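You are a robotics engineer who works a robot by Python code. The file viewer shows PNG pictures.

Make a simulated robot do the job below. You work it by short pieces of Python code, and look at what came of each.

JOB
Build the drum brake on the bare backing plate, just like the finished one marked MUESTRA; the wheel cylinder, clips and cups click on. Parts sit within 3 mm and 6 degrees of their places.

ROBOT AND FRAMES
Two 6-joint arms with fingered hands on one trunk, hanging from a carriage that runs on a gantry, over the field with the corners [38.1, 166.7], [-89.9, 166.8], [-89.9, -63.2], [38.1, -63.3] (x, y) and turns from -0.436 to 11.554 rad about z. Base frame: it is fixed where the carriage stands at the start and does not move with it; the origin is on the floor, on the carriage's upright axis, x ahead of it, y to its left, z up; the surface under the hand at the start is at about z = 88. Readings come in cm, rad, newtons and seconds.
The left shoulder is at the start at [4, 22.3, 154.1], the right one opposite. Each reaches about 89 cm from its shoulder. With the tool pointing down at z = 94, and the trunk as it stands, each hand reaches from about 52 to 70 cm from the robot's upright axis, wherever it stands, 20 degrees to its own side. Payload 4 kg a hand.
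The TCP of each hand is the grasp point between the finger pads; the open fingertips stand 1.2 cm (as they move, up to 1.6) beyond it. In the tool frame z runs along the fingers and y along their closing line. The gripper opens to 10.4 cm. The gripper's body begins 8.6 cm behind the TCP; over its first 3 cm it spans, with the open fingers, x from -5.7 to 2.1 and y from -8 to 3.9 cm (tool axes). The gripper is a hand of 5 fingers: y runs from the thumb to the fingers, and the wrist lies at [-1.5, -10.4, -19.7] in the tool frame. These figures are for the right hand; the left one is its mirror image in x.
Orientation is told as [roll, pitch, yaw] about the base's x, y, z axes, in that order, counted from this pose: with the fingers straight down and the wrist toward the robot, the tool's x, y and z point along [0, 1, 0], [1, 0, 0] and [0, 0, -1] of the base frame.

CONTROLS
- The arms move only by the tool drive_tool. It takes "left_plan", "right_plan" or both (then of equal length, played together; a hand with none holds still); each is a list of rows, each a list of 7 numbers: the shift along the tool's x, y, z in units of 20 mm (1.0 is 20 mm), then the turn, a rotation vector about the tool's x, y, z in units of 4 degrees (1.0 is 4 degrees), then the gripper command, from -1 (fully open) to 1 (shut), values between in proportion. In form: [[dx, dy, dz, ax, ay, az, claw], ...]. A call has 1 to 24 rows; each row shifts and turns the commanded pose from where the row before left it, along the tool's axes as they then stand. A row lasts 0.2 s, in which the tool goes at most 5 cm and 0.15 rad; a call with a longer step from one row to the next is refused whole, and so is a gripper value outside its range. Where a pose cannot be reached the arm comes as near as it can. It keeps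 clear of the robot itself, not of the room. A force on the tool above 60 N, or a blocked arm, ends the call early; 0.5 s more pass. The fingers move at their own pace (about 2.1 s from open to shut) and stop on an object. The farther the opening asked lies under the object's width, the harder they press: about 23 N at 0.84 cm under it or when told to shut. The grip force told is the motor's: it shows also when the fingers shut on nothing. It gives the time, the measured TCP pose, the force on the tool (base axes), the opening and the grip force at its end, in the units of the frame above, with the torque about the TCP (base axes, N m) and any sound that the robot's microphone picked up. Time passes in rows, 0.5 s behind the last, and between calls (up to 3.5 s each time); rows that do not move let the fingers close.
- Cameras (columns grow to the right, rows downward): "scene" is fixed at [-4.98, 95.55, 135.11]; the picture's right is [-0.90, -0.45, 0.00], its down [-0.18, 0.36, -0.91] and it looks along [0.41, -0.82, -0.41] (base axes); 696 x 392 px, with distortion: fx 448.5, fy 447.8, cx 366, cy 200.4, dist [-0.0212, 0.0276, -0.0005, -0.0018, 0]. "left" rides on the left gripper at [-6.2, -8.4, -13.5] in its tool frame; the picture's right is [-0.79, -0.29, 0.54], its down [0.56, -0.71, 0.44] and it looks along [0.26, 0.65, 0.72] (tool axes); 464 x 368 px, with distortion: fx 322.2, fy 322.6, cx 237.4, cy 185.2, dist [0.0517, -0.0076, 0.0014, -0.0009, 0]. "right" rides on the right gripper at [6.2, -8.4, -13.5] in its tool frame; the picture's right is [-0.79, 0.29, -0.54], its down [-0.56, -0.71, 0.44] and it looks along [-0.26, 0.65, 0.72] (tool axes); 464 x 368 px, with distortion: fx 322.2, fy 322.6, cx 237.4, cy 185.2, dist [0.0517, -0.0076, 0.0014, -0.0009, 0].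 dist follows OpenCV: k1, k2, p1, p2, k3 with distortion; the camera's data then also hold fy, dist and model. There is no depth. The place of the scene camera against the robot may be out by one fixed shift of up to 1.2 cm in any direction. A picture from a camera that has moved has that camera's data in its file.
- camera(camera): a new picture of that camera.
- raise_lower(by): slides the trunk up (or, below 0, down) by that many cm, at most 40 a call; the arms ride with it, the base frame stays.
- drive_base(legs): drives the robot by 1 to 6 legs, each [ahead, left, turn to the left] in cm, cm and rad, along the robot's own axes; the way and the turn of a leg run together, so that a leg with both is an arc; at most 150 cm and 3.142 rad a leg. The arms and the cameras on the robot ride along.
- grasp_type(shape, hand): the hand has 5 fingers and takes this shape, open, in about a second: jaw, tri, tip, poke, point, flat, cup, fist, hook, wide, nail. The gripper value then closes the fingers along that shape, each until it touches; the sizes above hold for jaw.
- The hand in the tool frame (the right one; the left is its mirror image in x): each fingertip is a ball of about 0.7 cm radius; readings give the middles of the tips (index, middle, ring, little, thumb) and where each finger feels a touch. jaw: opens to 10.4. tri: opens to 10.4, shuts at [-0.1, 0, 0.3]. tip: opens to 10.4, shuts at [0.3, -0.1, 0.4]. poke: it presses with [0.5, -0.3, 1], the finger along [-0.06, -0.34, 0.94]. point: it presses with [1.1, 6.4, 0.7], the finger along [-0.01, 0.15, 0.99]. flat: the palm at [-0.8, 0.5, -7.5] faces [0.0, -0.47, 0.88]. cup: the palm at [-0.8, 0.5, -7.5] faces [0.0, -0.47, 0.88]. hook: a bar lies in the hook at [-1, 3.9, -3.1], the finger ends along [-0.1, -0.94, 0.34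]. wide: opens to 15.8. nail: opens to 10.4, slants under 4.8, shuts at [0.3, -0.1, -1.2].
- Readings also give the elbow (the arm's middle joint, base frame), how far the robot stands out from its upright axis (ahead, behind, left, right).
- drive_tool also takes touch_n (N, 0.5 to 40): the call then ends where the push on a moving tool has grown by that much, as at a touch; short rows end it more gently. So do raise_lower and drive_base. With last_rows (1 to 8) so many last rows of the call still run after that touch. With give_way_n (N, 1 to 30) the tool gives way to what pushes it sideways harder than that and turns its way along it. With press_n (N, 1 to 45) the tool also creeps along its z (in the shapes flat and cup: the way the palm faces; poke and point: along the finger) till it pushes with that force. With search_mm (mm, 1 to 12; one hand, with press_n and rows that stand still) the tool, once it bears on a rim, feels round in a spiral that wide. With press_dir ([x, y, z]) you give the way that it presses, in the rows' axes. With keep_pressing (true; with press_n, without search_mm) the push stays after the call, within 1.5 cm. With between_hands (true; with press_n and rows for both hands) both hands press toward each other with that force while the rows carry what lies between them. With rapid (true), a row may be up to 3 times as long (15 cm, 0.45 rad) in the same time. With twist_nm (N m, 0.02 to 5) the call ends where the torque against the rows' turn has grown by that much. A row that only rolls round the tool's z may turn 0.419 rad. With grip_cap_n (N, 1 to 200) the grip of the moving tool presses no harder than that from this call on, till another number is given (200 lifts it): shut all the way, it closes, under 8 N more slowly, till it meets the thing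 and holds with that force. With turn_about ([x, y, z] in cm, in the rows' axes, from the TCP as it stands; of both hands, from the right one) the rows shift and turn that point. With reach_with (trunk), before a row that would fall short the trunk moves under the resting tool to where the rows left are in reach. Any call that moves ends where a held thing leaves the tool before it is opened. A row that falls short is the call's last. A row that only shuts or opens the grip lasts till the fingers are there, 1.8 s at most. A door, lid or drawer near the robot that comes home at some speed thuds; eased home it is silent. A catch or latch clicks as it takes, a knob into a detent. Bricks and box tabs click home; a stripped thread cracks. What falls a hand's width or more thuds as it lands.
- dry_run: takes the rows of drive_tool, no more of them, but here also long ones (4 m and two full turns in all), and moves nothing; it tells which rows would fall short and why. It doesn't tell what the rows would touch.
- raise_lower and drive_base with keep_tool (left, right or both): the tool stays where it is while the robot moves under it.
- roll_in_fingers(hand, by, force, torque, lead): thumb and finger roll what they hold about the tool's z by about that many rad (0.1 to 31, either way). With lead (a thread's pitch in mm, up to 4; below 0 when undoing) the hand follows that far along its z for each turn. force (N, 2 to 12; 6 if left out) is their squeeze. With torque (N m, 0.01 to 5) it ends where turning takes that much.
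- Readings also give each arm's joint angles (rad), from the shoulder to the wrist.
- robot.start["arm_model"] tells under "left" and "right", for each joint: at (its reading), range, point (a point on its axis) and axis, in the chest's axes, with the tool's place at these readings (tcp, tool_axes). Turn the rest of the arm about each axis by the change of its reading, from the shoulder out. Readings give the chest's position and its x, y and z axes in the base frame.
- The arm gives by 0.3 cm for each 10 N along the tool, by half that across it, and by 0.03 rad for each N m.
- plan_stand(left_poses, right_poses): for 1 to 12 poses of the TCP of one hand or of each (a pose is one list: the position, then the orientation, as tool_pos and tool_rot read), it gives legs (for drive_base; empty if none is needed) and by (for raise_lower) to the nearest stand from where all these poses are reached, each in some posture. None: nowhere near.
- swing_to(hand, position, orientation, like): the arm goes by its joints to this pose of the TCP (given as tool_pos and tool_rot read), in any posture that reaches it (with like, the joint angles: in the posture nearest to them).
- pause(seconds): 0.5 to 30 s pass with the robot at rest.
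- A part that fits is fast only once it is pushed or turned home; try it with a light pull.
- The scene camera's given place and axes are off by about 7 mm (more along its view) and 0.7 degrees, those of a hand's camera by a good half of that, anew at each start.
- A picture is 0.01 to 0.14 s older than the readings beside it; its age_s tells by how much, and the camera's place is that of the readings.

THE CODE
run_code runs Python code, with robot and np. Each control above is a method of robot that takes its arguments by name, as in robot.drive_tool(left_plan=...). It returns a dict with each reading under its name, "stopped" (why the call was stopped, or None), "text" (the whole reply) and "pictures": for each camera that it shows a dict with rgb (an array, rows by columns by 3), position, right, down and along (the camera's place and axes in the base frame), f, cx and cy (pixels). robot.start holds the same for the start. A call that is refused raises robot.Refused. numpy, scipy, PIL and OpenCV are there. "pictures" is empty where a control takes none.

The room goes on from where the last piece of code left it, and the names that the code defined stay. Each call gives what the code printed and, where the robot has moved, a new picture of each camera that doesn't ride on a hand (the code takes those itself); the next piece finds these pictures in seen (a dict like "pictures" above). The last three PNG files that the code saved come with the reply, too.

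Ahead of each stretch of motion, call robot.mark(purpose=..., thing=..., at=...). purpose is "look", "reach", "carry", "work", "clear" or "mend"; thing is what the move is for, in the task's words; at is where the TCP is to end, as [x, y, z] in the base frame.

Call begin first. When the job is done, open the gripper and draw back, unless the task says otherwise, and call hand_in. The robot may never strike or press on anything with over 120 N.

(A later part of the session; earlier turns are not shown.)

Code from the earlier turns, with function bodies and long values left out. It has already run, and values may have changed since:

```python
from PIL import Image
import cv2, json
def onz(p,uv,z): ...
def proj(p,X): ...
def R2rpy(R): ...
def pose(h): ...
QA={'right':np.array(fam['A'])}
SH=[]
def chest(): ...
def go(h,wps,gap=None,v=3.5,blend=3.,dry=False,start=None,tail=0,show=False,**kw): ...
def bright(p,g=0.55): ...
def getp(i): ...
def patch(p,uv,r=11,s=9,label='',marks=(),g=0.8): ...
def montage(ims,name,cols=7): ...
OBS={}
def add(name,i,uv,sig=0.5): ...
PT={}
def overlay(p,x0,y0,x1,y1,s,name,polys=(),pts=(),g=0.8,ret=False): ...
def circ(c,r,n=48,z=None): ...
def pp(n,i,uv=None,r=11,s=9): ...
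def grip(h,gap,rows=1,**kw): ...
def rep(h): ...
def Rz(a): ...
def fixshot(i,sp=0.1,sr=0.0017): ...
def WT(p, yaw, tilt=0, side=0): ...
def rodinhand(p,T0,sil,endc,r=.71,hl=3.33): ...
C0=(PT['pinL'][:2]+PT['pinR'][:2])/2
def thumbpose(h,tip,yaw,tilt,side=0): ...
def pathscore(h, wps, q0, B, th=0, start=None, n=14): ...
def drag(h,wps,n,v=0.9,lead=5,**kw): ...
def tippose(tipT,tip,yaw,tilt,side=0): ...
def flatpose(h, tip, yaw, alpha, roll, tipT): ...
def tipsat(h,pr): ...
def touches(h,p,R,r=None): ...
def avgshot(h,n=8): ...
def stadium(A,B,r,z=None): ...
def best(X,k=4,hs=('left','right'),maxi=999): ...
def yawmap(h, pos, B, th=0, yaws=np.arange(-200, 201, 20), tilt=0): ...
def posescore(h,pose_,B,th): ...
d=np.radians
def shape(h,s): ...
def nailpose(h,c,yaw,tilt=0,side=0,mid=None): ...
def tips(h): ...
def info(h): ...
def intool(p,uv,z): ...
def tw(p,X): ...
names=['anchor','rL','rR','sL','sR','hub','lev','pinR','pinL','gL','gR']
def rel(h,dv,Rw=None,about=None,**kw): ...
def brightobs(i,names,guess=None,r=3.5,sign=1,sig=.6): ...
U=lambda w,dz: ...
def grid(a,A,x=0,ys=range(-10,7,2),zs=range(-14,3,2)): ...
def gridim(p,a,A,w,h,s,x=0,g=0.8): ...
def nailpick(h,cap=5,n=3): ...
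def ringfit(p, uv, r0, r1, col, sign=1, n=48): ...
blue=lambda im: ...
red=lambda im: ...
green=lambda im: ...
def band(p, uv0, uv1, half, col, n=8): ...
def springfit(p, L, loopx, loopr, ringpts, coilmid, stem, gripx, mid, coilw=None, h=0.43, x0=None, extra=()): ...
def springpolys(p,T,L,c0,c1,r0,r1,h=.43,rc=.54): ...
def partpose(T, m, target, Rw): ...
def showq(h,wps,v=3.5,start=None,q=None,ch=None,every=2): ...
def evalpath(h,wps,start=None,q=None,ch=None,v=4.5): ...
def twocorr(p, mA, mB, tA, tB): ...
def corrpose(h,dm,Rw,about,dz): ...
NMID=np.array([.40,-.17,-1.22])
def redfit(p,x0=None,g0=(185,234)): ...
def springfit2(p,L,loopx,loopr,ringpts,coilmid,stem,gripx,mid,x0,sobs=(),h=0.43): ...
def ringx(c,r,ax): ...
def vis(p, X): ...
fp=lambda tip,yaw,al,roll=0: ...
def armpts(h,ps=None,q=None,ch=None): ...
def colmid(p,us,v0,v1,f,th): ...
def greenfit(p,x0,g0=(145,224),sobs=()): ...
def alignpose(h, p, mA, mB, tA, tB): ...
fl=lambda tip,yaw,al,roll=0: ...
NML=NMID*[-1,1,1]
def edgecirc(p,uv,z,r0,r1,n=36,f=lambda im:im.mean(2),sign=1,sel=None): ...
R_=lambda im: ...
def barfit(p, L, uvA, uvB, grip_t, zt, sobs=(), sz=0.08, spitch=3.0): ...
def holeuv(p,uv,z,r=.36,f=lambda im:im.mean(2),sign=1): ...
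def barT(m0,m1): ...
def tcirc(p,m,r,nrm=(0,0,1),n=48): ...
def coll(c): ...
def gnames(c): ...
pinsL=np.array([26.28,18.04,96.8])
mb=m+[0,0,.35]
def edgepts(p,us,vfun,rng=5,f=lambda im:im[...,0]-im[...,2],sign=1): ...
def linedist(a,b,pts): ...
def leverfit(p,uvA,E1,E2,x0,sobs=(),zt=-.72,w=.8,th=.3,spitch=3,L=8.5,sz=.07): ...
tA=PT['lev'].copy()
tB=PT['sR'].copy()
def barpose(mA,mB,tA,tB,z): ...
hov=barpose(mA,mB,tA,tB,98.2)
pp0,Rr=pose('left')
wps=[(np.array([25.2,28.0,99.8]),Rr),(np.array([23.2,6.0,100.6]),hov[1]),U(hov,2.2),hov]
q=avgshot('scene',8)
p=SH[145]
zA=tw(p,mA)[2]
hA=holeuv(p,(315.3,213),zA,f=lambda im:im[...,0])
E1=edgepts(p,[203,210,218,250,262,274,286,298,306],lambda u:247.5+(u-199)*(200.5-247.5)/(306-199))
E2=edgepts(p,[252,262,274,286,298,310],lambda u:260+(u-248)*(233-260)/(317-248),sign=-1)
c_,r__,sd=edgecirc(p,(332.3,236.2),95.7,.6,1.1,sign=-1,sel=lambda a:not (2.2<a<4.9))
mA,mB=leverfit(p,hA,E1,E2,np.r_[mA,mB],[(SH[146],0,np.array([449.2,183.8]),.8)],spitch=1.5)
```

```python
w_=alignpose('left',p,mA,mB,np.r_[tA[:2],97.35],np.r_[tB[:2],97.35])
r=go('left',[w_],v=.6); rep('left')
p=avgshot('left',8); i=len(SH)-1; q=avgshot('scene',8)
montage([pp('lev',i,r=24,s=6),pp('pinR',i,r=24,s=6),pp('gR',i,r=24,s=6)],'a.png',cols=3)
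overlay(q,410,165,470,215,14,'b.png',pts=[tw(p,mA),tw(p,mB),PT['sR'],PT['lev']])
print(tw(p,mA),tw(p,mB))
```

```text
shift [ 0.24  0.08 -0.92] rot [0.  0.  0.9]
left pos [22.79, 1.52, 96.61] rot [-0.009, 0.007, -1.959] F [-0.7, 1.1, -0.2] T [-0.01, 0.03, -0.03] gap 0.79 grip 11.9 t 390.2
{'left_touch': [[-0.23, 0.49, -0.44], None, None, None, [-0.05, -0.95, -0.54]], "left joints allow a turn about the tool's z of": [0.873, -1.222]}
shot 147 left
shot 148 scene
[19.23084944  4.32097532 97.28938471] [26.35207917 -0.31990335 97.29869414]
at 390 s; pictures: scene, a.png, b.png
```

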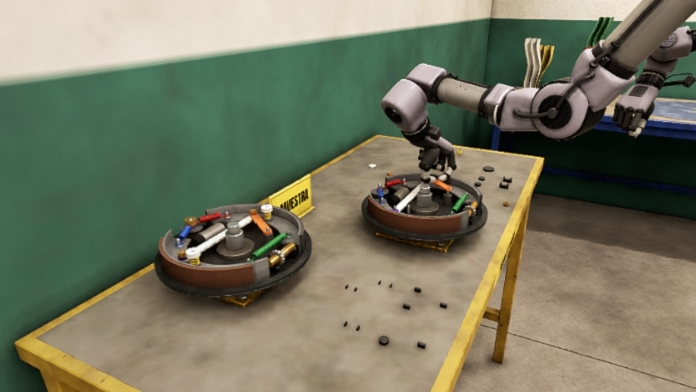

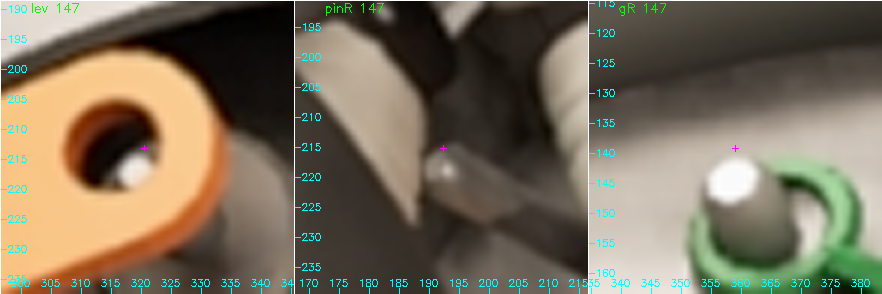

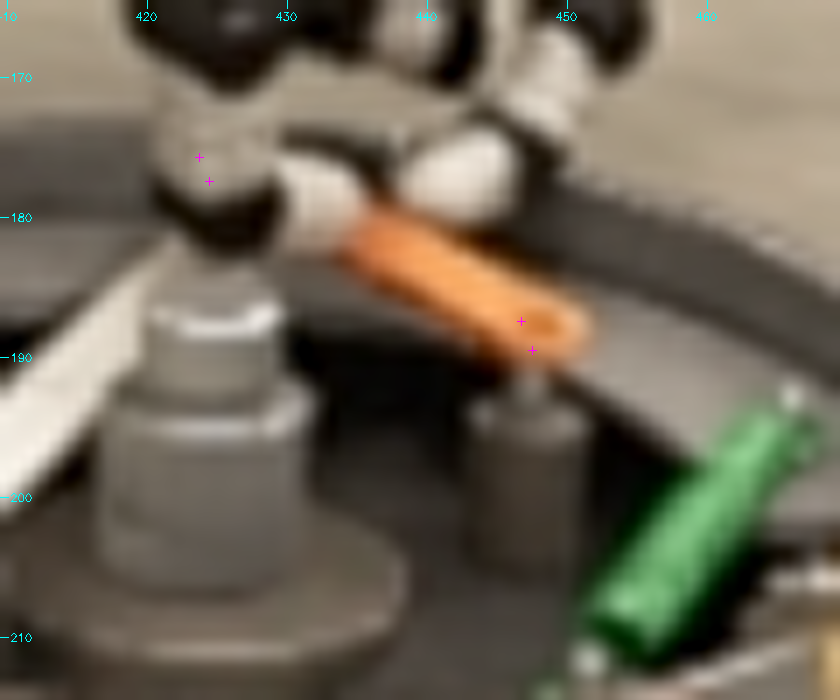

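```python
add('gR',147,(358.4,144.4),.4); add('pinR',147,(192.3,218.6),.6); add('lev',147,(319.9,218.2),.7)
fixshot(147,sp=.15); p=SH[147]
hA=holeuv(p,(315.3,213),tw(p,mA)[2],f=lambda im:im[...,0]); print(hA)
E1=edgepts(p,[203,210,218,250,262,274,286,298,306],lambda u:247.5+(u-199)*(200.5-247.5)/(306-199))
E2=edgepts(p,[252,262,274,286,298,310],lambda u:260+(u-248)*(233-260)/(317-248),sign=-1)
mA,mB=leverfit(p,np.array([315.3,212.8]),E1,E2,np.r_[mA,mB],[(SH[148],0,np.array([447.6,187.4]),.8)],spitch=1.5)
print(tw(p,mA),tw(p,mB),tA,tB)
overlay(p,290,190,350,240,14,'a.png',pts=[PT['lev']],polys=[tcirc(p,mA,.36),tcirc(p,mA+[0,0,.3],.36),circ(PT['lev'],.2)])
```

```text
DP [-0.18 -0.04  0.14] [0.01 0.03 0.04] [ 0.3  1.   0.1 -0.2 -0.2 -0.6]
hole r 0.335 0.05
[314.85925333 212.33377295]
A [-4.43 -1.17 -0.67] B [ 3.93  0.38 -0.72] roll 0.7 w 0.779 res [-0.2 -0.4 -0.   0.3  0.2  0.1 -0.7  0.1  0.1 -0.1  0.1  0.5  0.1 -0.2 -0.4 -0.2 -0.8  0.1  0.1 -0.1 -0.1 -0.   0.2 -0.7]
[19.04017827  4.24296791 97.44384113] [26.1951989  -0.34559014 97.41655407] [19.05041609  4.21079102 96.77247533] [26.16991952 -0.39644921 96.84991526]
at 390 s; pictures: a.png
```

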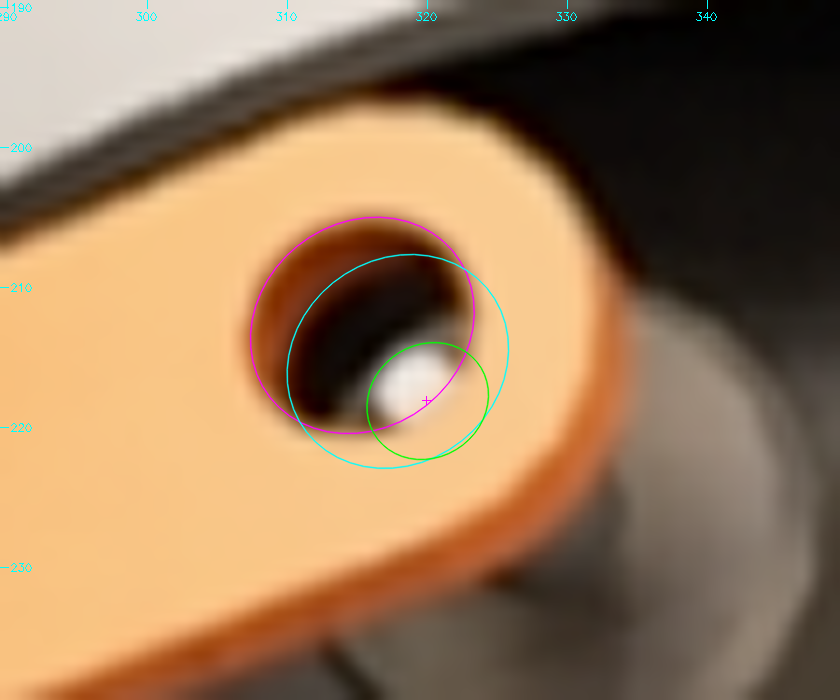

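```python
r=rel('left',[-0.01,-0.04,-1.2],v=.35,touch_n=2.5); info('left')
p=avgshot('left',8); i=len(SH)-1; q=avgshot('scene',8)
overlay(p,180,170,380,290,5,'a.png',pts=[PT['lev']],polys=[tcirc(p,mA,.36),stadium(tw(p,mA),tw(p,mB),.78)])
overlay(q,410,165,470,215,14,'b.png',pts=[tw(p,mA),tw(p,mB),PT['sR'],PT['lev']])
print(tw(p,mA),tw(p,mB))
```

```text
STOPPED: stopped in row 5 (left hand): the force on the tool changed by as much as was asked; the commanded pose now lies on the row's line, as far along as the tool got
left pos [22.81, 1.46, 95.86] rot [-0.008, 0.008, -1.958] F [0.0, -0.6, -0.1] T [-0.01, -0.02, -0.05] gap 0.79 grip 11.9 t 391.8
{'left_touch': [[-0.23, 0.54, -0.59], [1.07, 2.18, -2.23], None, None, [-0.09, -1.08, -0.54]], "left joints allow a turn about the tool's z of": [0.698, -1.222], 'stopped in row 5 (left hand)': "the force on the tool changed by as much as was asked; the commanded pose now lies on the row's line, as far along as the tool got"}
idx [21.87  0.82 97.02] thumb [23.4   2.76 97.18] tool [-0.64, 0.94, -1.16] [0.04, -1.44, -1.31]
touch [[22.4, 1.04, 96.45], [22.99, -0.99, 98.06], None, None, [23.14, 2.49, 96.41]]
shot 149 left
shot 150 scene
[19.26424728  4.1106187  96.61046555] [26.41512666 -0.48443805 96.59293395]
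at 392 s; pictures: scene, a.png, b.png
```

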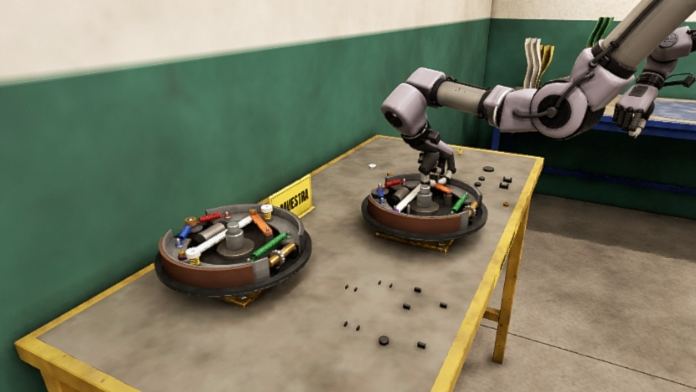

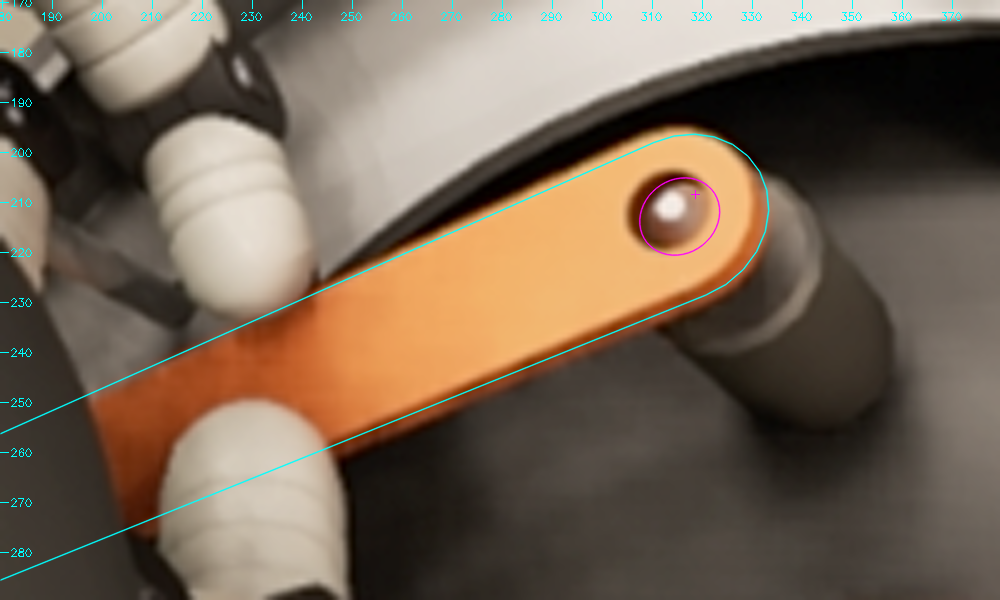

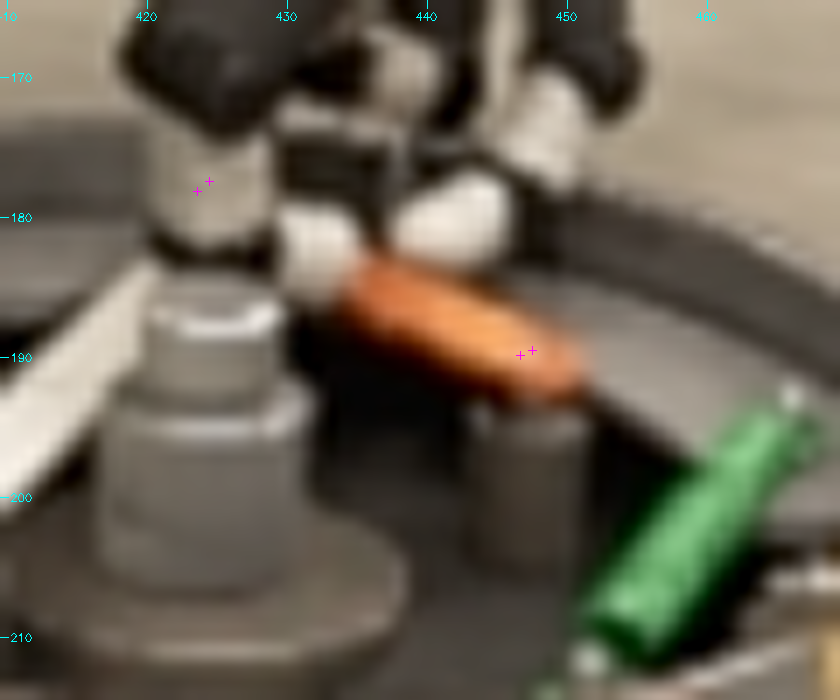

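```python
robot.mark(purpose="clear", thing="lever", at=[22.8,2.5,100.0])
grip('left',1.7); info('left')
p=avgshot('left',6)
overlay(p,180,170,380,290,4,'a.png')
pp0,Rr=pose('left')
r=go('left',[(pp0+[0,0,2.5],Rr),(pp0+[0.8,2.0,5.0],Rr)],v=1.5,blend=1.5); rep('left')
p=avgshot('left',6); i=len(SH)-1;  q=avgshot('scene',8)
lz=96.0
overlay(p,130,150,430,368,3,'b.png',polys=[stadium(np.r_[tA[:2],lz],np.r_[tB[:2],lz],.78)],pts=[PT['lev'],PT['sR'],PT['pinR']])
overlay(q,410,165,470,215,14,'c.png',pts=[PT['sR'],PT['lev']],polys=[stadium(np.r_[tA[:2],lz],np.r_[tB[:2],lz],.78)])
```

```text
left pos [22.8, 1.45, 95.87] rot [-0.008, 0.005, -1.957] F [0.2, -0.4, -0.2] T [-0.02, 0.01, -0.03] gap 1.48 grip 0.1 t 392.9
{'left_mean force': [-0.27, 0.12, 0.71], 'left_touch': [None, [1.1, 2.21, -2.32], None, None, None], 'right_mean force': [0.07, -0.09, 0.08], "left joints allow a turn about the tool's z of": [0.698, -1.222]}
idx [21.59  0.38 97.06] thumb [23.53  3.19 97.15] tool [-0.73, 1.44, -1.19] [0.01, -1.89, -1.27]
touch [None, [23.0, -1.03, 98.17], None, None, None]
shot 151 left
left pos [23.42, 3.58, 100.8] rot [-0.008, 0.005, -1.957] F [0.6, 0.7, 0.4] T [0.01, -0.03, 0.02] gap 1.66 grip 0.1 t 394.7
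{"left joints allow a turn about the tool's z of": [0.698, -1.396]}
shot 152 left
shot 153 scene
at 395 s; pictures: scene, a.png, b.png, c.png
```

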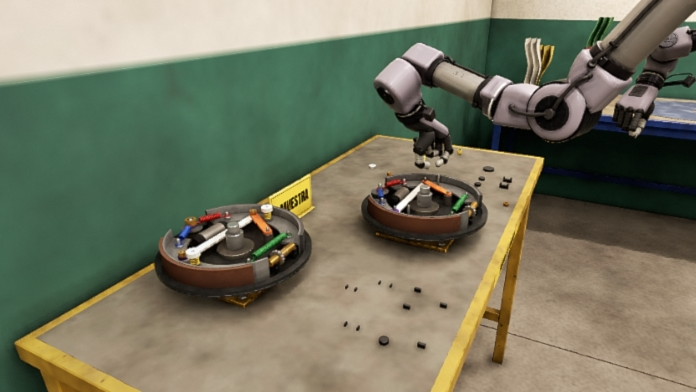

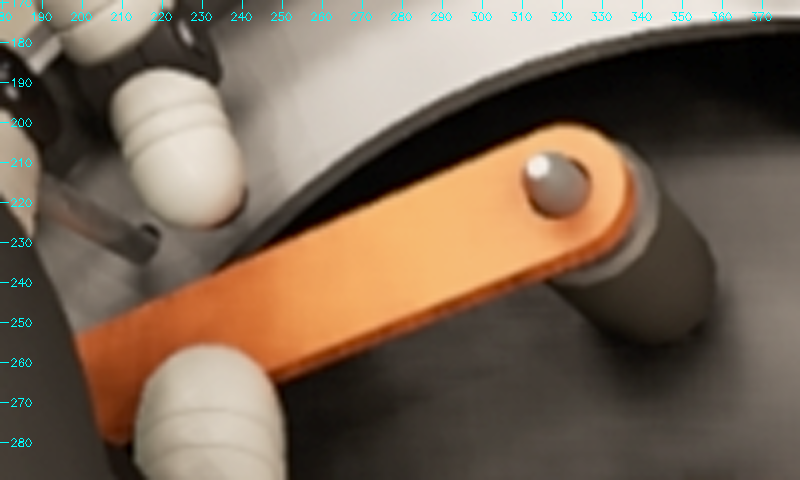

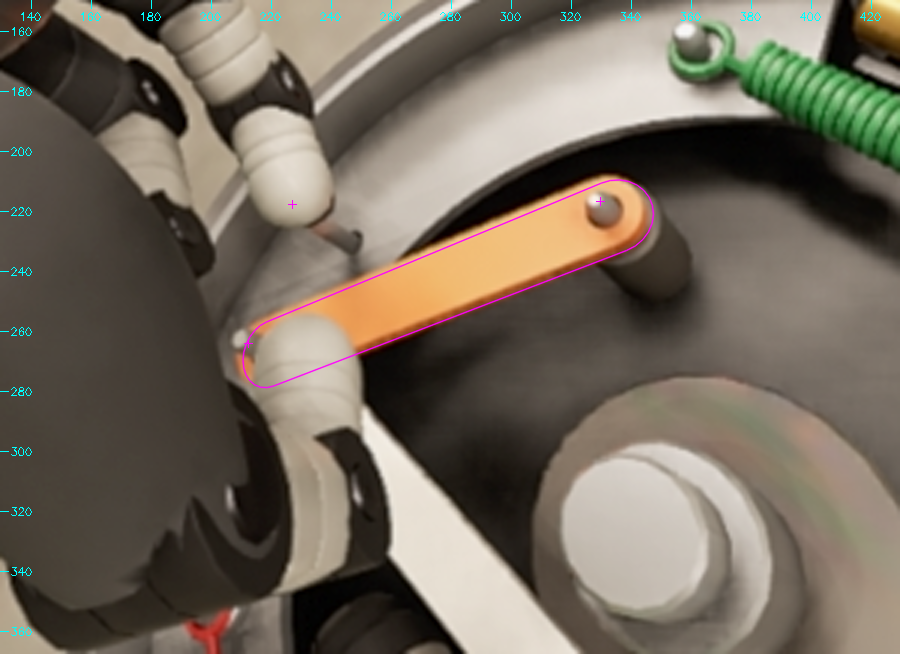

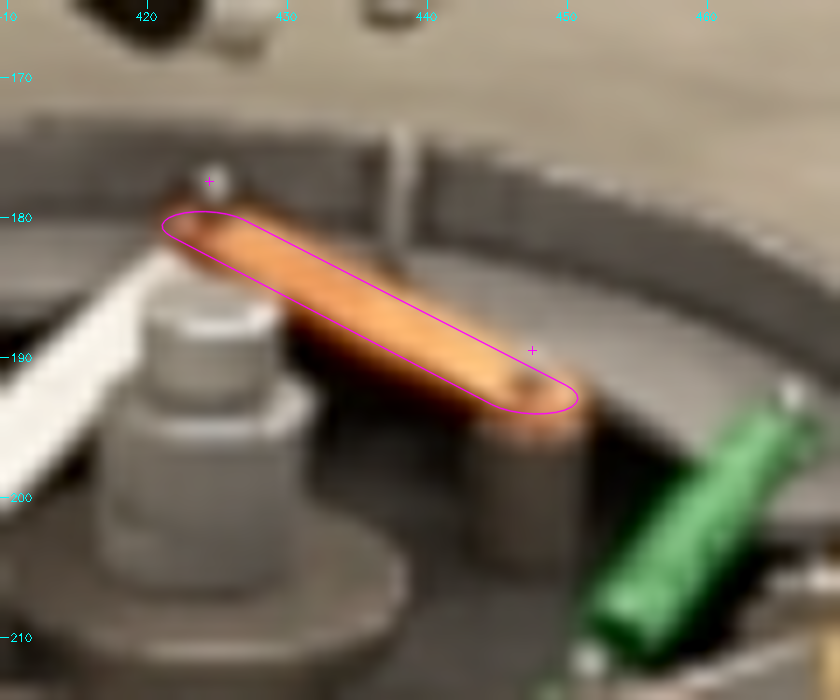

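```python
add('gR',152,(358.7,161.7),.6); add('lev',152,(328,215.2),.6); add('sR',152,(209.5,263),.6); add('hub',152,(341.5,328.5),.6); fixshot(152,sp=.15)
X=np.array([8.3,-12.9,88.8])
ims=[]
for i in [145,147,149,152]:
    u=proj(SH[i],X); print(i,u.round(1)); ims.append(patch(SH[i],u,r=14,s=10,label=str(i),marks=[u]))
X=np.array([43.6,-19.5,88.8])
for i in [145,147,149,152]:
    u=proj(SH[i],X); print(i,u.round(1)); ims.append(patch(SH[i],u,r=14,s=10,label=str(i),marks=[u]))
montage(ims,'a.png',cols=4)
hs=nailpose('left',pinsL+[0,0,1.0],-28,tilt=-7,mid=mb)
for yw in [-30,-45,-60,-75,-90,-105]:
    pk=nailpose('left',[8.3,-12.9,89.1],yw,mid=NML)
    w1=[U(pk,11),U(pk,3),pk]; w,q,dq=evalpath('left',w1); print(yw,round(w,2),q.round(2),np.round(evalpath('left',[U(pk,12),U(hs,3),hs],start=pk,q=q)[0],2))
Image.fromarray(cv2.resize(bright(SH[152],0.8),None,fx=2,fy=2,interpolation=cv2.INTER_CUBIC)).save('b.png')
```

```text
DP [-0.04 -0.06 -0.19] [0.04 0.04 0.02] [-2.  -0.6  1.4  2.1  1.8  1.8 -0.5 -5.6]
145 [287.1  82.7]
147 [286.8  74.2]
149 [285.4  66.8]
152 [294.7  90.2]
145 [ 52.8 316.4]
147 [ 48.1 309.1]
149 [ 42.4 307.5]
152 [ 81.2 298.8]
-30 -1 [ 0.04 -0.4   0.    1.73 -0.09 -1.26 -0.74] -1
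-45 -1 [ 0.06 -0.4   0.    1.72 -0.02 -1.32 -0.85] -1
-60 -1 [ 0.11 -0.4   0.    1.69  0.11 -1.44 -0.99] -1
-75 -1 [ 0.15 -0.4   0.    1.65  0.16 -1.51 -1.11] -1
-90 -1 [ 0.14 -0.4   0.    1.6   0.1  -1.52 -1.22] -1
-105 -1 [ 0.22 -0.4   0.    1.52  0.18 -1.64 -1.39] -1
at 395 s; pictures: a.png, b.png
```

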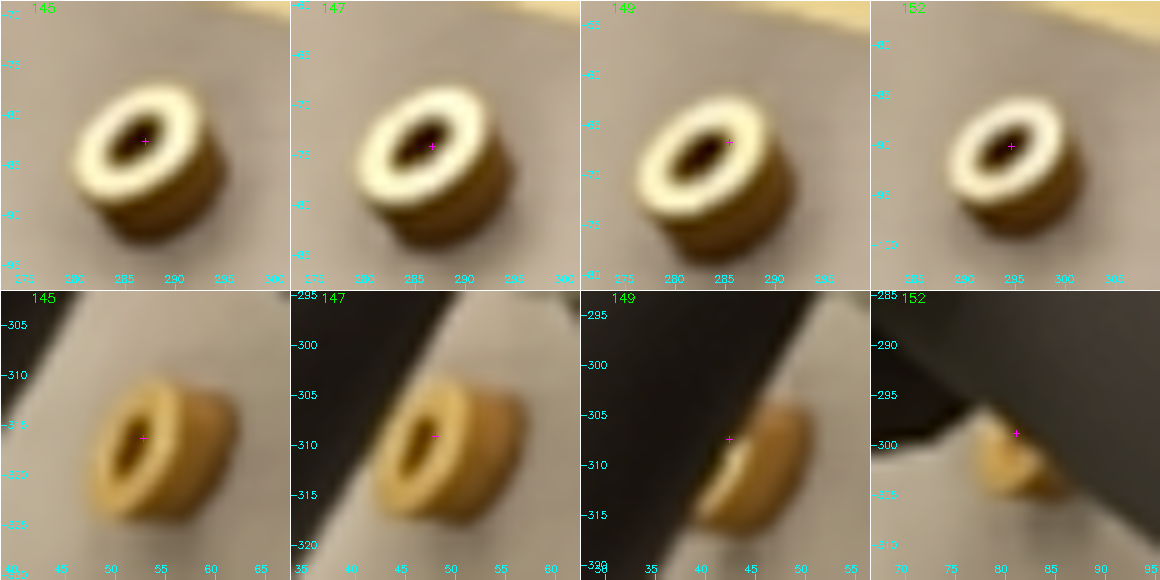

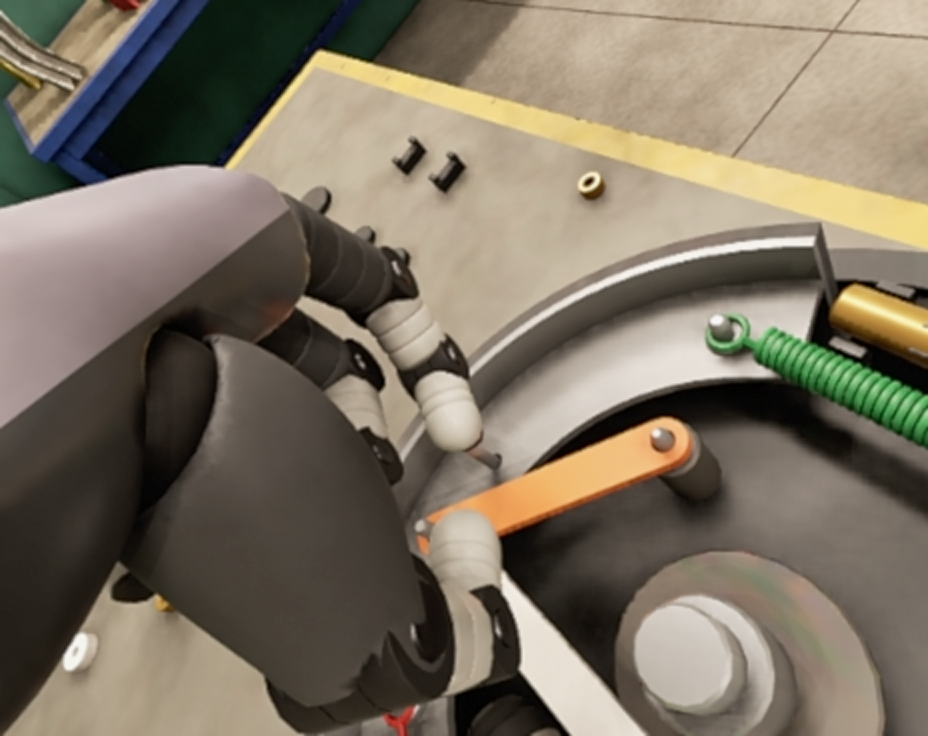

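```python
del OBS['hub'][152]; fixshot(152,sp=.15)
def handsph(h,gap=1.0):
    e=(gap-1.0)/2
    idx=[(0.7,1.0+e,-1.17,.7),(0.8,2.9+e*.7,-1.45,.8),(0.9,4.0+e*.4,-3.6,.9),(1.0,3.0,-7.5,1.1)]
    th=[(0,-1.55-e,-1.27,.75),(0,-3.8-e*.7,-1.9,1.0),(0.2,-4.2,-5.0,1.15),(0.3,-4,-8,1.6)]
    mid=[(-1.0,0,-5.3,.7),(-1.05,2.2,-3.0,.85),(-1.0,3.6,-5,.9)]
    ring=[(-2.7,-.5,-6,.7),(-2.9,1.8,-3.7,.85),(-3,3.2,-5.6,.9)]
    lit=[(-4.2,-.7,-6.5,.7),(-4.6,1.2,-4.7,.8),(-4.9,2.6,-6.4,.9)]
    out=[]
    for ch in (idx,th,mid,ring,lit):
        ch=np.array(ch,float)
        for a,b in zip(ch[:-1],ch[1:]):
            for t in np.linspace(0,1,5): out.append(a+(b-a)*t)
    out=np.array(out)
    if h=='left': out[:,0]*=-1
    return out
def dcyl(X,c,r,top):
    dr=np.hypot(X[:,0]-c[0],X[:,1]-c[1])-r; dz=X[:,2]-top
    return np.where((dr>0)&(dz>0),np.hypot(dr,dz),np.maximum(dr,dz))
def dseg(X,a,b,r):
    a=np.array(a,float);b=np.array(b,float); t=np.clip((X-a)@(b-a)/((b-a)@(b-a)),0,1); return np.linalg.norm(X-a-t[:,None]*(b-a),axis=1)-r
def darc(X,r0,r1,top,a0=21,a1=166):
    v=X[:,:2]-np.array(C0[:2]); R_=np.hypot(*v.T); an=np.abs(np.degrees(np.arctan2(v[:,1],v[:,0])))
    dr=np.maximum(r0-R_,R_-r1); da=np.radians(np.maximum(a0-an,an-a1))*R_; dz=X[:,2]-top
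    D=np.c_[dr,da,dz]; return np.where(D.max(1)>0,np.linalg.norm(np.clip(D,0,None),axis=1),D.max(1))
def clear(h,ps,gap=1.0,skip=(),extra=(),verbose=False):
    sp=handsph(h,gap); X=ps[0]+sp[:,:3]@ps[1].T
    ob={'rim':darc(X,11.75,12.9,96.9),'web':darc(X,7.8,11.75,95.3),'hub':np.minimum(dcyl(X,C0,1.05,98.5),dcyl(X,C0,1.5,97.1)),'cyl':dseg(X,(28.85,5.5,95.2),(28.85,12,95.2),1.3),
     'anchor':dcyl(X,PT['anchor'],.5,97.25),'rL':dcyl(X,PT['rL'],.3,96.7),'rR':dcyl(X,PT['rR'],.3,96.75),'sL':dcyl(X,PT['sL'],.75,96.9),'sR':dcyl(X,PT['sR'],.75,96.9),
     'pinL':dcyl(X,PT['pinL'],.23,98.07),'pinR':dcyl(X,PT['pinR'],.23,98.07),'lev':dcyl(X,PT['lev'],.3,96.8),'gL':dcyl(X,PT['gL'],.3,96.45),'gR':dcyl(X,PT['gR'],.3,96.45),
     'blue':dseg(X,(31.3,13.7,96.0),(33.2,10.1,96.0),.55),'red':dseg(X,(31.2,4.0,96.1),(33.1,7.6,96.1),.55),'lever':dseg(X,(19.05,4.2,95.4),(26.2,-.4,95.4),.65)}
    for k,e in enumerate(extra): ob['x%d'%k]=dcyl(X,*e)
    res={k:(v-sp[:,3]).min() for k,v in ob.items() if k not in skip}; k=min(res,key=res.get)
    return res[k],k
def scan(h,tgt,mid,gap,skip,extra=(),tilts=(0,-7,7),yaws=range(-180,180,10)):
    for t in tilts:
        print(h,'tilt',t,' '.join('%d:%.1f'%(y,c[0]) for y in yaws for c in [clear(h,nailpose(h,tgt,y,tilt=t,mid=mid),gap,skip,extra)] if c[0]>-0.15))
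mclip=np.array([.45,-.25,-.5])
print('clip on sL (bottom 96.0)'); scan('right',np.r_[PT['sL'][:2],96.0],mclip,1.5,['sL'])
print('clip on sR'); scan('right',np.r_[PT['sR'][:2],96.0],mclip,1.5,['sR','lever'])
print('anchor clip (bottom 96.3)'); scan('right',np.r_[PT['anchor'][:2],96.3],mclip,1.9,['anchor'])
print('washer pinL at 96.3'); scan('right',np.r_[PT['pinL'][:2],96.3],mclip,2,['pinL'])
print('washer pinR at 96.3'); scan('right',np.r_[PT['pinR'][:2],96.3],mclip,2,['pinR'])
print(clear('left',nailpose('left',np.r_[PT['sL'][:2],96.15],-28,tilt=-7,mid=mb),1.5,['sL']))
```

```text
DP [-0.03  0.05 -0.1 ] [0.01 0.05 0.06] [ 0.2  1.5  1.8  0.7 -1.9 -5.5]
clip on sL (bottom 96.0)
right tilt 0 150:-0.1
right tilt -7 -50:-0.1 -40:0.1 150:-0.1
right tilt 7 140:0.0 150:-0.1
clip on sR
right tilt 0 -160:-0.0 20:-0.1
right tilt -7 -160:-0.1 20:-0.1 30:0.0
right tilt 7 -160:-0.0 -150:-0.0
anchor clip (bottom 96.3)
right tilt 0 -180:0.4 -170:0.2 -160:-0.0 -100:-0.1 -60:-0.1 -50:0.0 -40:0.2 -30:0.4 -20:0.5 -10:0.4 0:0.3 10:0.1 20:-0.1 70:-0.1 80:-0.0 90:-0.1 130:-0.1 140:0.1 150:0.2 160:0.4 170:0.5
right tilt -7 -180:0.1 -170:0.1 -160:-0.1 -80:-0.0 -70:-0.0 -60:0.1 -50:0.2 -40:0.4 -30:0.5 -20:0.7 -10:0.6 0:0.4 10:0.2 20:0.1 30:-0.0 40:-0.1 50:-0.1 60:-0.0 70:-0.0 140:-0.1 150:0.1 160:0.1 170:0.1
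right tilt 7 -180:0.5 -170:0.3 -160:0.1 -150:-0.0 -140:-0.1 -120:-0.1 -50:-0.1 -40:0.1 -30:0.1 -20:-0.0 -10:-0.1 0:-0.1 10:0.0 110:-0.1 120:-0.0 130:0.1 140:0.2 150:0.4 160:0.5 170:0.6
washer pinL at 96.3
right tilt 0 -170:-0.1 10:-0.1
right tilt -7 -180:0.0 -170:0.3 -160:0.1 -150:-0.1 -60:-0.1 -50:-0.0 -40:-0.1 170:-0.1
right tilt 7 0:-0.1 10:0.1 20:-0.0 30:-0.1
washer pinR at 96.3
right tilt 0 
right tilt -7 30:-0.0 120:-0.1 130:-0.0 140:0.1 150:0.2 160:-0.1
right tilt 7 -150:-0.1 -40:-0.1 -30:0.0 -20:-0.0
(np.float64(0.16600584362747994), 'rL')
at 395 s; pictures: none, as the robot has not moved
```

```python
print(QA.keys() if hasattr(QA,'keys') else np.shape(QA))
print({n:OBS[n].get(152) for n in OBS if 152 in OBS[n]})
```

```text
dict_keys(['right', 'left'])
{'lev': (array([328. , 215.2]), 0.6), 'sR': (array([209.5, 263. ]), 0.6), 'gR': (array([358.7, 161.7]), 0.6)}
at 395 s; pictures: none, as the robot has not moved
```

```python
import time
t0=time.time()
xs=np.arange(-44,5,4.); ys=np.arange(-30,45,4.); Bs=np.array([[x_,y_,149.1] for x_ in xs for y_ in ys])
def npz(c,y,t=0): return nailpose('right',c,y,tilt=t,mid=NMID)
places={'sL':[npz([26.3,18.05,96.8],-40,-7)],'sR':[npz([26.2,-.4,96.8],28,-7)],'anch':[npz([33.8,8.85,97.2],y) for y in (-20,5)],
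 'pinL':[npz([23,18.5,97],-50,-7),npz([23,18.5,97],10,7)],'pinR':[npz([23,-.9,97],30,-7),npz([23,-.9,97],-30,7)]}
picksXY={'S2':(8.3,-12.9),'S1':(43.6,-19.5),'w1':(31.8,-25.5),'cup2':(51,-23.2),'y1':(39.3,-37.2),'y2':(30.5,-48.7)}
RES={}
for thd in (-30,-15,0,15,30):
    th_=d(thd); out={}
    for k,ps in places.items(): out[k]=np.max([np.minimum(posescore('right',p_,Bs,th_),posescore('right',U(p_,4),Bs,th_)) for p_ in ps],0)
    for k,c in picksXY.items(): out[k]=np.max([posescore('right',npz([c[0],c[1],89.1],y),Bs,th_) for y in (thd-30,thd,thd+30)],0)
    RES[thd]=out
print(time.time()-t0)
keys=list(places)+list(picksXY)
def bestb(ks,n=4):
    L=[]
    for thd,out in RES.items():
        sc=np.min([out[k] for k in ks],0)
        for j in np.argsort(-sc)[:2]: L.append((round(float(sc[j]),2),Bs[j,:2].tolist(),thd,{k:round(float(out[k][j]),2) for k in keys}))
    for l in sorted(L,key=lambda l:-l[0])[:n]: print(l)
print('all'); bestb(keys)
print('clips'); bestb(['S2','S1','sL','sR'])
print('no y2'); bestb([k for k in keys if k!='y2'])
```

```text
38.0084912776947
all
(-1.0, [-44.0, -30.0], -30, {'sL': -1.0, 'sR': -1.0, 'anch': -1.0, 'pinL': -1.0, 'pinR': -1.0, 'S2': -1.0, 'S1': -1.0, 'w1': -1.0, 'cup2': -1.0, 'y1': -1.0, 'y2': -1.0})
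(-1.0, [-44.0, -26.0], -30, {'sL': -1.0, 'sR': -1.0, 'anch': -1.0, 'pinL': -1.0, 'pinR': -1.0, 'S2': -1.0, 'S1': -1.0, 'w1': -1.0, 'cup2': -1.0, 'y1': -1.0, 'y2': -1.0})
(-1.0, [-44.0, -30.0], -15, {'sL': -1.0, 'sR': -1.0, 'anch': -1.0, 'pinL': -1.0, 'pinR': -1.0, 'S2': -1.0, 'S1': -1.0, 'w1': -1.0, 'cup2': -1.0, 'y1': -1.0, 'y2': -1.0})
(-1.0, [-44.0, -26.0], -15, {'sL': -1.0, 'sR': -1.0, 'anch': -1.0, 'pinL': -1.0, 'pinR': -1.0, 'S2': -1.0, 'S1': -1.0, 'w1': -1.0, 'cup2': -1.0, 'y1': -1.0, 'y2': -1.0})
clips
(0.18, [-28.0, 18.0], 30, {'sL': 0.2, 'sR': 0.56, 'anch': 0.62, 'pinL': 0.2, 'pinR': 0.57, 'S2': 0.26, 'S1': 0.18, 'w1': 0.43, 'cup2': -1.0, 'y1': -1.0, 'y2': -1.0})
(0.14, [-24.0, 22.0], 30, {'sL': 0.21, 'sR': 0.48, 'anch': 0.65, 'pinL': 0.22, 'pinR': 0.47, 'S2': 0.14, 'S1': 0.36, 'w1': 0.41, 'cup2': -1.0, 'y1': -1.0, 'y2': -1.0})
(0.0, [-16.0, 30.0], 15, {'sL': 0.0, 'sR': 0.43, 'anch': 0.56, 'pinL': 0.08, 'pinR': 0.43, 'S2': 0.16, 'S1': 0.54, 'w1': 0.49, 'cup2': -1.0, 'y1': -1.0, 'y2': -1.0})
(0.0, [-20.0, 30.0], 15, {'sL': 0.08, 'sR': 0.53, 'anch': 0.58, 'pinL': 0.15, 'pinR': 0.49, 'S2': 0.26, 'S1': 0.0, 'w1': 0.49, 'cup2': -1.0, 'y1': -1.0, 'y2': -1.0})
no y2
(-1.0, [-44.0, -30.0], -30, {'sL': -1.0, 'sR': -1.0, 'anch': -1.0, 'pinL': -1.0, 'pinR': -1.0, 'S2': -1.0, 'S1': -1.0, 'w1': -1.0, 'cup2': -1.0, 'y1': -1.0, 'y2': -1.0})
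(-1.0, [-44.0, -26.0], -30, {'sL': -1.0, 'sR': -1.0, 'anch': -1.0, 'pinL': -1.0, 'pinR': -1.0, 'S2': -1.0, 'S1': -1.0, 'w1': -1.0, 'cup2': -1.0, 'y1': -1.0, 'y2': -1.0})
(-1.0, [-44.0, -30.0], -15, {'sL': -1.0, 'sR': -1.0, 'anch': -1.0, 'pinL': -1.0, 'pinR': -1.0, 'S2': -1.0, 'S1': -1.0, 'w1': -1.0, 'cup2': -1.0, 'y1': -1.0, 'y2': -1.0})
(-1.0, [-44.0, -26.0], -15, {'sL': -1.0, 'sR': -1.0, 'anch': -1.0, 'pinL': -1.0, 'pinR': -1.0, 'S2': -1.0, 'S1': -1.0, 'w1': -1.0, 'cup2': -1.0, 'y1': -1.0, 'y2': -1.0})
at 395 s; pictures: none, as the robot has not moved
```

```python
xs=np.arange(-34,-12,2.); ys=np.arange(6,30,2.); Bs=np.array([[x_,y_,z_] for x_ in xs for y_ in ys for z_ in (149.1,)])
RES={}
for thd in (22,30,38,46):
    th_=d(thd); out={}
    for k,ps in places.items(): out[k]=np.max([np.minimum(posescore('right',p_,Bs,th_),posescore('right',U(p_,4),Bs,th_)) for p_ in ps],0)
    for k,c in picksXY.items(): out[k]=np.max([posescore('right',npz([c[0],c[1],89.1],y,-7),Bs,th_) for y in (thd-60,thd-30,thd,thd+30)],0)
    RES[thd]=out
bestb(['S2','S1','sL','sR'],6)
```

```text
(0.32, [-32.0, 6.0], 46, {'sL': 0.36, 'sR': 0.56, 'anch': 0.72, 'pinL': 0.32, 'pinR': 0.54, 'S2': 0.32, 'S1': 0.49, 'w1': 0.62, 'cup2': -1.0, 'y1': -1.0, 'y2': -1.0})
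(0.29, [-30.0, 6.0], 46, {'sL': 0.32, 'sR': 0.51, 'anch': 0.69, 'pinL': 0.27, 'pinR': 0.55, 'S2': 0.29, 'S1': 0.64, 'w1': 0.54, 'cup2': -1.0, 'y1': 0.23, 'y2': -1.0})
(0.25, [-28.0, 14.0], 38, {'sL': 0.27, 'sR': 0.5, 'anch': 0.69, 'pinL': 0.24, 'pinR': 0.53, 'S2': 0.25, 'S1': 0.55, 'w1': 0.66, 'cup2': -1.0, 'y1': -1.0, 'y2': -1.0})
(0.24, [-30.0, 10.0], 38, {'sL': 0.24, 'sR': 0.55, 'anch': 0.61, 'pinL': 0.2, 'pinR': 0.51, 'S2': 0.37, 'S1': 0.28, 'w1': 0.78, 'cup2': -1.0, 'y1': -1.0, 'y2': -1.0})
(0.16, [-22.0, 22.0], 30, {'sL': 0.17, 'sR': 0.44, 'anch': 0.59, 'pinL': 0.17, 'pinR': 0.44, 'S2': 0.16, 'S1': 0.46, 'w1': 0.66, 'cup2': -1.0, 'y1': -1.0, 'y2': -1.0})
(0.14, [-24.0, 26.0], 30, {'sL': 0.31, 'sR': 0.27, 'anch': 0.69, 'pinL': 0.37, 'pinR': -1.0, 'S2': 0.14, 'S1': 0.23, 'w1': 0.58, 'cup2': -1.0, 'y1': -1.0, 'y2': -1.0})
at 395 s; pictures: none, as the robot has not moved
```

```python
xs=np.arange(-36,-16,2.); ys=np.arange(-20,10,2.); Bs=np.array([[x_,y_,z_] for x_ in xs for y_ in ys for z_ in (149.1,)])
RES={}
for thd in (46,54,62,70):
    th_=d(thd); out={}
    for k,ps in places.items(): out[k]=np.max([np.minimum(posescore('right',p_,Bs,th_),posescore('right',U(p_,4),Bs,th_)) for p_ in ps],0)
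    for k,c in picksXY.items(): out[k]=np.max([posescore('right',npz([c[0],c[1],89.1],y,-7),Bs,th_) for y in (-60,-30,0,30)],0)
    RES[thd]=out
bestb(['S2','S1','sL','sR'],4); print(); bestb(keys,4); print(); bestb([k for k in keys if k!='S2'],4)
```

```text
(0.44, [-36.0, -14.0], 62, {'sL': 0.44, 'sR': 0.73, 'anch': 0.72, 'pinL': 0.42, 'pinR': 0.63, 'S2': 0.55, 'S1': 0.5, 'w1': 0.71, 'cup2': -1.0, 'y1': 0.6, 'y2': -1.0})
(0.42, [-34.0, -16.0], 62, {'sL': 0.42, 'sR': 0.71, 'anch': 0.67, 'pinL': 0.36, 'pinR': 0.62, 'S2': 0.5, 'S1': 0.45, 'w1': 0.69, 'cup2': -1.0, 'y1': 0.7, 'y2': -1.0})
(0.38, [-34.0, -6.0], 54, {'sL': 0.38, 'sR': 0.64, 'anch': 0.67, 'pinL': 0.32, 'pinR': 0.55, 'S2': 0.5, 'S1': 0.58, 'w1': 0.76, 'cup2': -1.0, 'y1': -1.0, 'y2': -1.0})
(0.38, [-34.0, -20.0], 70, {'sL': 0.41, 'sR': 0.7, 'anch': 0.74, 'pinL': 0.47, 'pinR': 0.6, 'S2': 0.5, 'S1': 0.38, 'w1': 0.67, 'cup2': -1.0, 'y1': -1.0, 'y2': -1.0})

(0.14, [-28.0, -16.0], 54, {'sL': 0.2, 'sR': 0.54, 'anch': 0.43, 'pinL': 0.15, 'pinR': 0.48, 'S2': 0.32, 'S1': 0.96, 'w1': 0.79, 'cup2': 0.14, 'y1': 0.81, 'y2': 0.23})
(0.11, [-26.0, -16.0], 54, {'sL': 0.17, 'sR': 0.49, 'anch': 0.39, 'pinL': 0.11, 'pinR': 0.43, 'S2': 0.26, 'S1': 0.95, 'w1': 0.75, 'cup2': 0.66, 'y1': 0.79, 'y2': 0.28})
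(0.06, [-28.0, -10.0], 46, {'sL': 0.12, 'sR': 0.5, 'anch': 0.36, 'pinL': 0.06, 'pinR': 0.45, 'S2': 0.38, 'S1': 0.91, 'w1': 0.85, 'cup2': 0.11, 'y1': 0.86, 'y2': 0.49})
(0.06, [-28.0, -8.0], 46, {'sL': 0.13, 'sR': 0.55, 'anch': 0.39, 'pinL': 0.07, 'pinR': 0.5, 'S2': 0.43, 'S1': 0.93, 'w1': 0.81, 'cup2': 0.06, 'y1': 0.89, 'y2': 0.37})

(0.14, [-28.0, -16.0], 54, {'sL': 0.2, 'sR': 0.54, 'anch': 0.43, 'pinL': 0.15, 'pinR': 0.48, 'S2': 0.32, 'S1': 0.96, 'w1': 0.79, 'cup2': 0.14, 'y1': 0.81, 'y2': 0.23})
(0.11, [-26.0, -16.0], 54, {'sL': 0.17, 'sR': 0.49, 'anch': 0.39, 'pinL': 0.11, 'pinR': 0.43, 'S2': 0.26, 'S1': 0.95, 'w1': 0.75, 'cup2': 0.66, 'y1': 0.79, 'y2': 0.28})
(0.06, [-28.0, -10.0], 46, {'sL': 0.12, 'sR': 0.5, 'anch': 0.36, 'pinL': 0.06, 'pinR': 0.45, 'S2': 0.38, 'S1': 0.91, 'w1': 0.85, 'cup2': 0.11, 'y1': 0.86, 'y2': 0.49})
(0.06, [-28.0, -8.0], 46, {'sL': 0.13, 'sR': 0.55, 'anch': 0.39, 'pinL': 0.07, 'pinR': 0.5, 'S2': 0.43, 'S1': 0.93, 'w1': 0.81, 'cup2': 0.06, 'y1': 0.89, 'y2': 0.37})
at 395 s; pictures: none, as the robot has not moved
```

```python
B=np.array([[-32,-16,149.1]]); thB=d(58); chB=(B[0],Rz(thB))
for k,c in picksXY.items(): print(k,[(y,round(float(posescore('right',npz([c[0],c[1],89.1],y,-7),B,thB)[0]),2)) for y in (-60,-40,-20,0,20,40,60,80,100)])
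for k,ps in places.items(): print(k,[round(float(posescore('right',p_,B,thB)[0]),2) for p_ in ps])
c,H=chest()
def torel(ps,ch_from,ch_to):
    Rw=ch_to[1]@ch_from[1].T; return (ch_to[0]+Rw@(ps[0]-ch_from[0]),Rw@ps[1])
for i in (145,147): print(onz(SH[i],{145:(286.1,82.7),147:(285.7,74.2)}[i],88.85), onz(SH[i],{145:(51.7,317.4),147:(46.8,309.9)}[i],88.85))
pkS2=npz([8.3,-12.9,89.15],-10,-7)
rpre=torel((pkS2[0]+[0,0,13],pkS2[1]),chB,(c,H)); print(rpre[0],np.degrees(R2rpy(rpre[1])))
lpark=WT(c*[1,1,0]+H@[32,36,0]+[0,0,104],d(-20-45)); print(lpark[0])
print(evalpath('right',[rpre]),evalpath('left',[lpark])); showq('right',[rpre])
```

```text
S2 [(-60, 0.31), (-40, 0.3), (-20, 0.32), (0, 0.37), (20, 0.44), (40, 0.53), (60, 0.53), (80, 0.54), (100, 0.59)]
S1 [(-60, 0.46), (-40, 0.69), (-20, 0.81), (0, 0.79), (20, 0.65), (40, 0.5), (60, 0.28), (80, -1.0), (100, -1.0)]
w1 [(-60, 0.6), (-40, 0.79), (-20, 0.72), (0, 0.65), (20, 0.61), (40, 0.57), (60, 0.48), (80, 0.6), (100, 0.65)]
cup2 [(-60, -1.0), (-40, -1.0), (-20, -1.0), (0, -1.0), (20, -1.0), (40, -1.0), (60, -1.0), (80, -1.0), (100, -1.0)]
y1 [(-60, 0.8), (-40, 0.77), (-20, 0.68), (0, 0.54), (20, 0.35), (40, 0.35), (60, 0.28), (80, -1.0), (100, -1.0)]
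y2 [(-60, -1.0), (-40, -1.0), (-20, 0.22), (0, -1.0), (20, -1.0), (40, -1.0), (60, -1.0), (80, -1.0), (100, -1.0)]
sL [0.33]
sR [0.71]
anch [0.51, 0.56]
pinL [0.28, 0.27]
pinR [0.67, 0.39]
[  8.35896692 -12.95724776  88.85      ] [ 43.72294391 -19.47066819  88.85      ]
[  8.36661063 -12.963336    88.85      ] [ 43.7330135  -19.51994956  88.85      ]
[-21.01164975 -34.85528496 101.00837591] [ 6.36110936e-15  7.00000000e+00 -8.81382758e+01]
[ 10.50799375  26.76193772 104.        ]
(np.float64(0.09251776149360608), array([-0.54015112, -0.11125167,  0.        ,  2.23578961, -0.56553852, -1.45834451,  1.11565929]), np.float64(0.3727849794660712)) (np.float64(0.21631260088599835), array([-0.67821601,  1.15455636,  0.        ,  2.2084193 ,  1.02759996, -0.61730395, -0.2834541 ]), np.float64(0.27739554681230727))
0 [-18.5 -41.3 102.1] [ 0.  0. 63.] [-0.51  1.16  0.    2.04  1.62 -1.01 -1.28] 0.0 0.47
2 [-18.7 -40.9 102. ] [ 1.  0. 53.] [-0.63  1.25  0.    2.09  1.61 -0.78 -1.11] 0.0 0.42
4 [-18.9 -40.3 101.9] [ 1.  1. 40.] [-0.82  1.38  0.    2.16  1.44 -0.46 -0.76] 0.0 0.33
6 [-19.1 -39.8 101.8] [ 2.  1. 27.] [-0.96  1.37  0.    2.19  0.93 -0.31 -0.15] 0.0 0.19
8 [-19.3 -39.2 101.7] [ 2.  2. 14.] [-0.95  1.19  0.    2.22  0.61 -0.42  0.18] 0.0 0.21
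10 [-19.5 -38.7 101.6] [3. 3. 1.] [-0.91  1.    0.    2.26  0.42 -0.58  0.38] 0.0 0.24
12 [-19.8 -38.1 101.5] [  3.   4. -12.] [-0.86  0.8   0.    2.29  0.27 -0.75  0.51] 0.0 0.22
14 [-20.  -37.5 101.5] [  3.   4. -25.] [-0.81  0.6   0.    2.32  0.13 -0.91  0.6 ] 0.0 0.2
16 [-20.2 -37.  101.4] [  2.   5. -38.] [-0.75  0.4   0.    2.33 -0.01 -1.06  0.68] 0.0 0.19
18 [-20.4 -36.4 101.3] [  2.   6. -51.] [-0.69  0.22  0.    2.32 -0.17 -1.18  0.76] 0.0 0.19
20 [-20.6 -35.9 101.2] [  1.   6. -64.] [-0.64  0.07  0.    2.3  -0.32 -1.28  0.86] 0.0 0.21
22 [-20.8 -35.3 101.1] [  1.   7. -77.] [-0.59 -0.04  0.    2.27 -0.46 -1.37  0.99] 0.0 0.24
24 [-21.  -34.9 101. ] [  0.   7. -87.] [-0.55 -0.1   0.    2.24 -0.55 -1.45  1.1 ] 0.0 0.27
at 395 s; pictures: none, as the robot has not moved
```

```python
cS2=np.array([8.35,-12.95,88.85])
pkS2=npz([cS2[0],cS2[1],89.15],28,-7)
rpre=torel((pkS2[0]+[0,0,13.5],pkS2[1]),chB,(c,H))
lpark=WT(c*[1,1,0]+H@[36,34,0]+[0,0,104],d(-20-60)); print(lpark[0])
print(evalpath('left',[lpark]))
for mid_ in [None,(36,-40),(34,-36),(38,-34)]:
    w=[rpre] if mid_ is None else [WT(c*[1,1,0]+H@[mid_[0],mid_[1],0]+[0,0,101.5],d(-20+35)),rpre]
    print(mid_,evalpath('right',w))
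showq('left',[lpark])
```

```text
[ 13.57487767  23.50706091 104.        ]
(np.float64(0.21350021008804276), array([-0.29606808,  0.84577798,  0.        ,  2.09046629,  1.22120856, -1.13279631, -0.74567819]), np.float64(0.18160745734122297))
None (np.float64(0.08943174086486712), array([-0.68350029,  0.13569969,  0.        ,  2.34372349, -0.20704977, -1.23144477,  0.65957292]), np.float64(0.4063219953665381))
(36, -40) (np.float64(0.16954650819278916), array([-0.68350029,  0.13569969,  0.        ,  2.34372349, -0.20704977, -1.23144477,  0.65957292]), np.float64(0.2561388288411224))
(34, -36) (np.float64(0.16954650819278916), array([-0.68350029,  0.13569969,  0.        ,  2.34372349, -0.20704977, -1.23144477,  0.65957292]), np.float64(0.2032020108714759))
(38, -34) (np.float64(0.16954650819278871), array([-0.68350029,  0.13569969,  0.        ,  2.34372349, -0.20704977, -1.23144477,  0.65957292]), np.float64(0.1803773285636964))
0 [ 23.    4.3 100.9] [  -0.    0. -111.] [ 0.45  0.05  0.    1.37  0.71 -1.79 -1.43] 0.0 0.21
2 [ 20.8   8.9 101.7] [  -0.    0. -104.] [ 0.29  0.17  0.    1.61  0.82 -1.77 -1.27] 0.0 0.24
4 [ 17.7  15.1 102.6] [ -0.   0. -94.] [ 0.08  0.38  0.    1.86  0.99 -1.63 -1.04] 0.0 0.38
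6 [ 14.8  21.  103.6] [ -0.   0. -84.] [-0.16  0.68  0.    2.03  1.16 -1.33 -0.84] 0.0 0.48
8 [ 13.6  23.5 104. ] [  0.   0. -80.] [-0.3   0.85  0.    2.09  1.22 -1.13 -0.75] 0.0 0.42
at 395 s; pictures: none, as the robot has not moved
```

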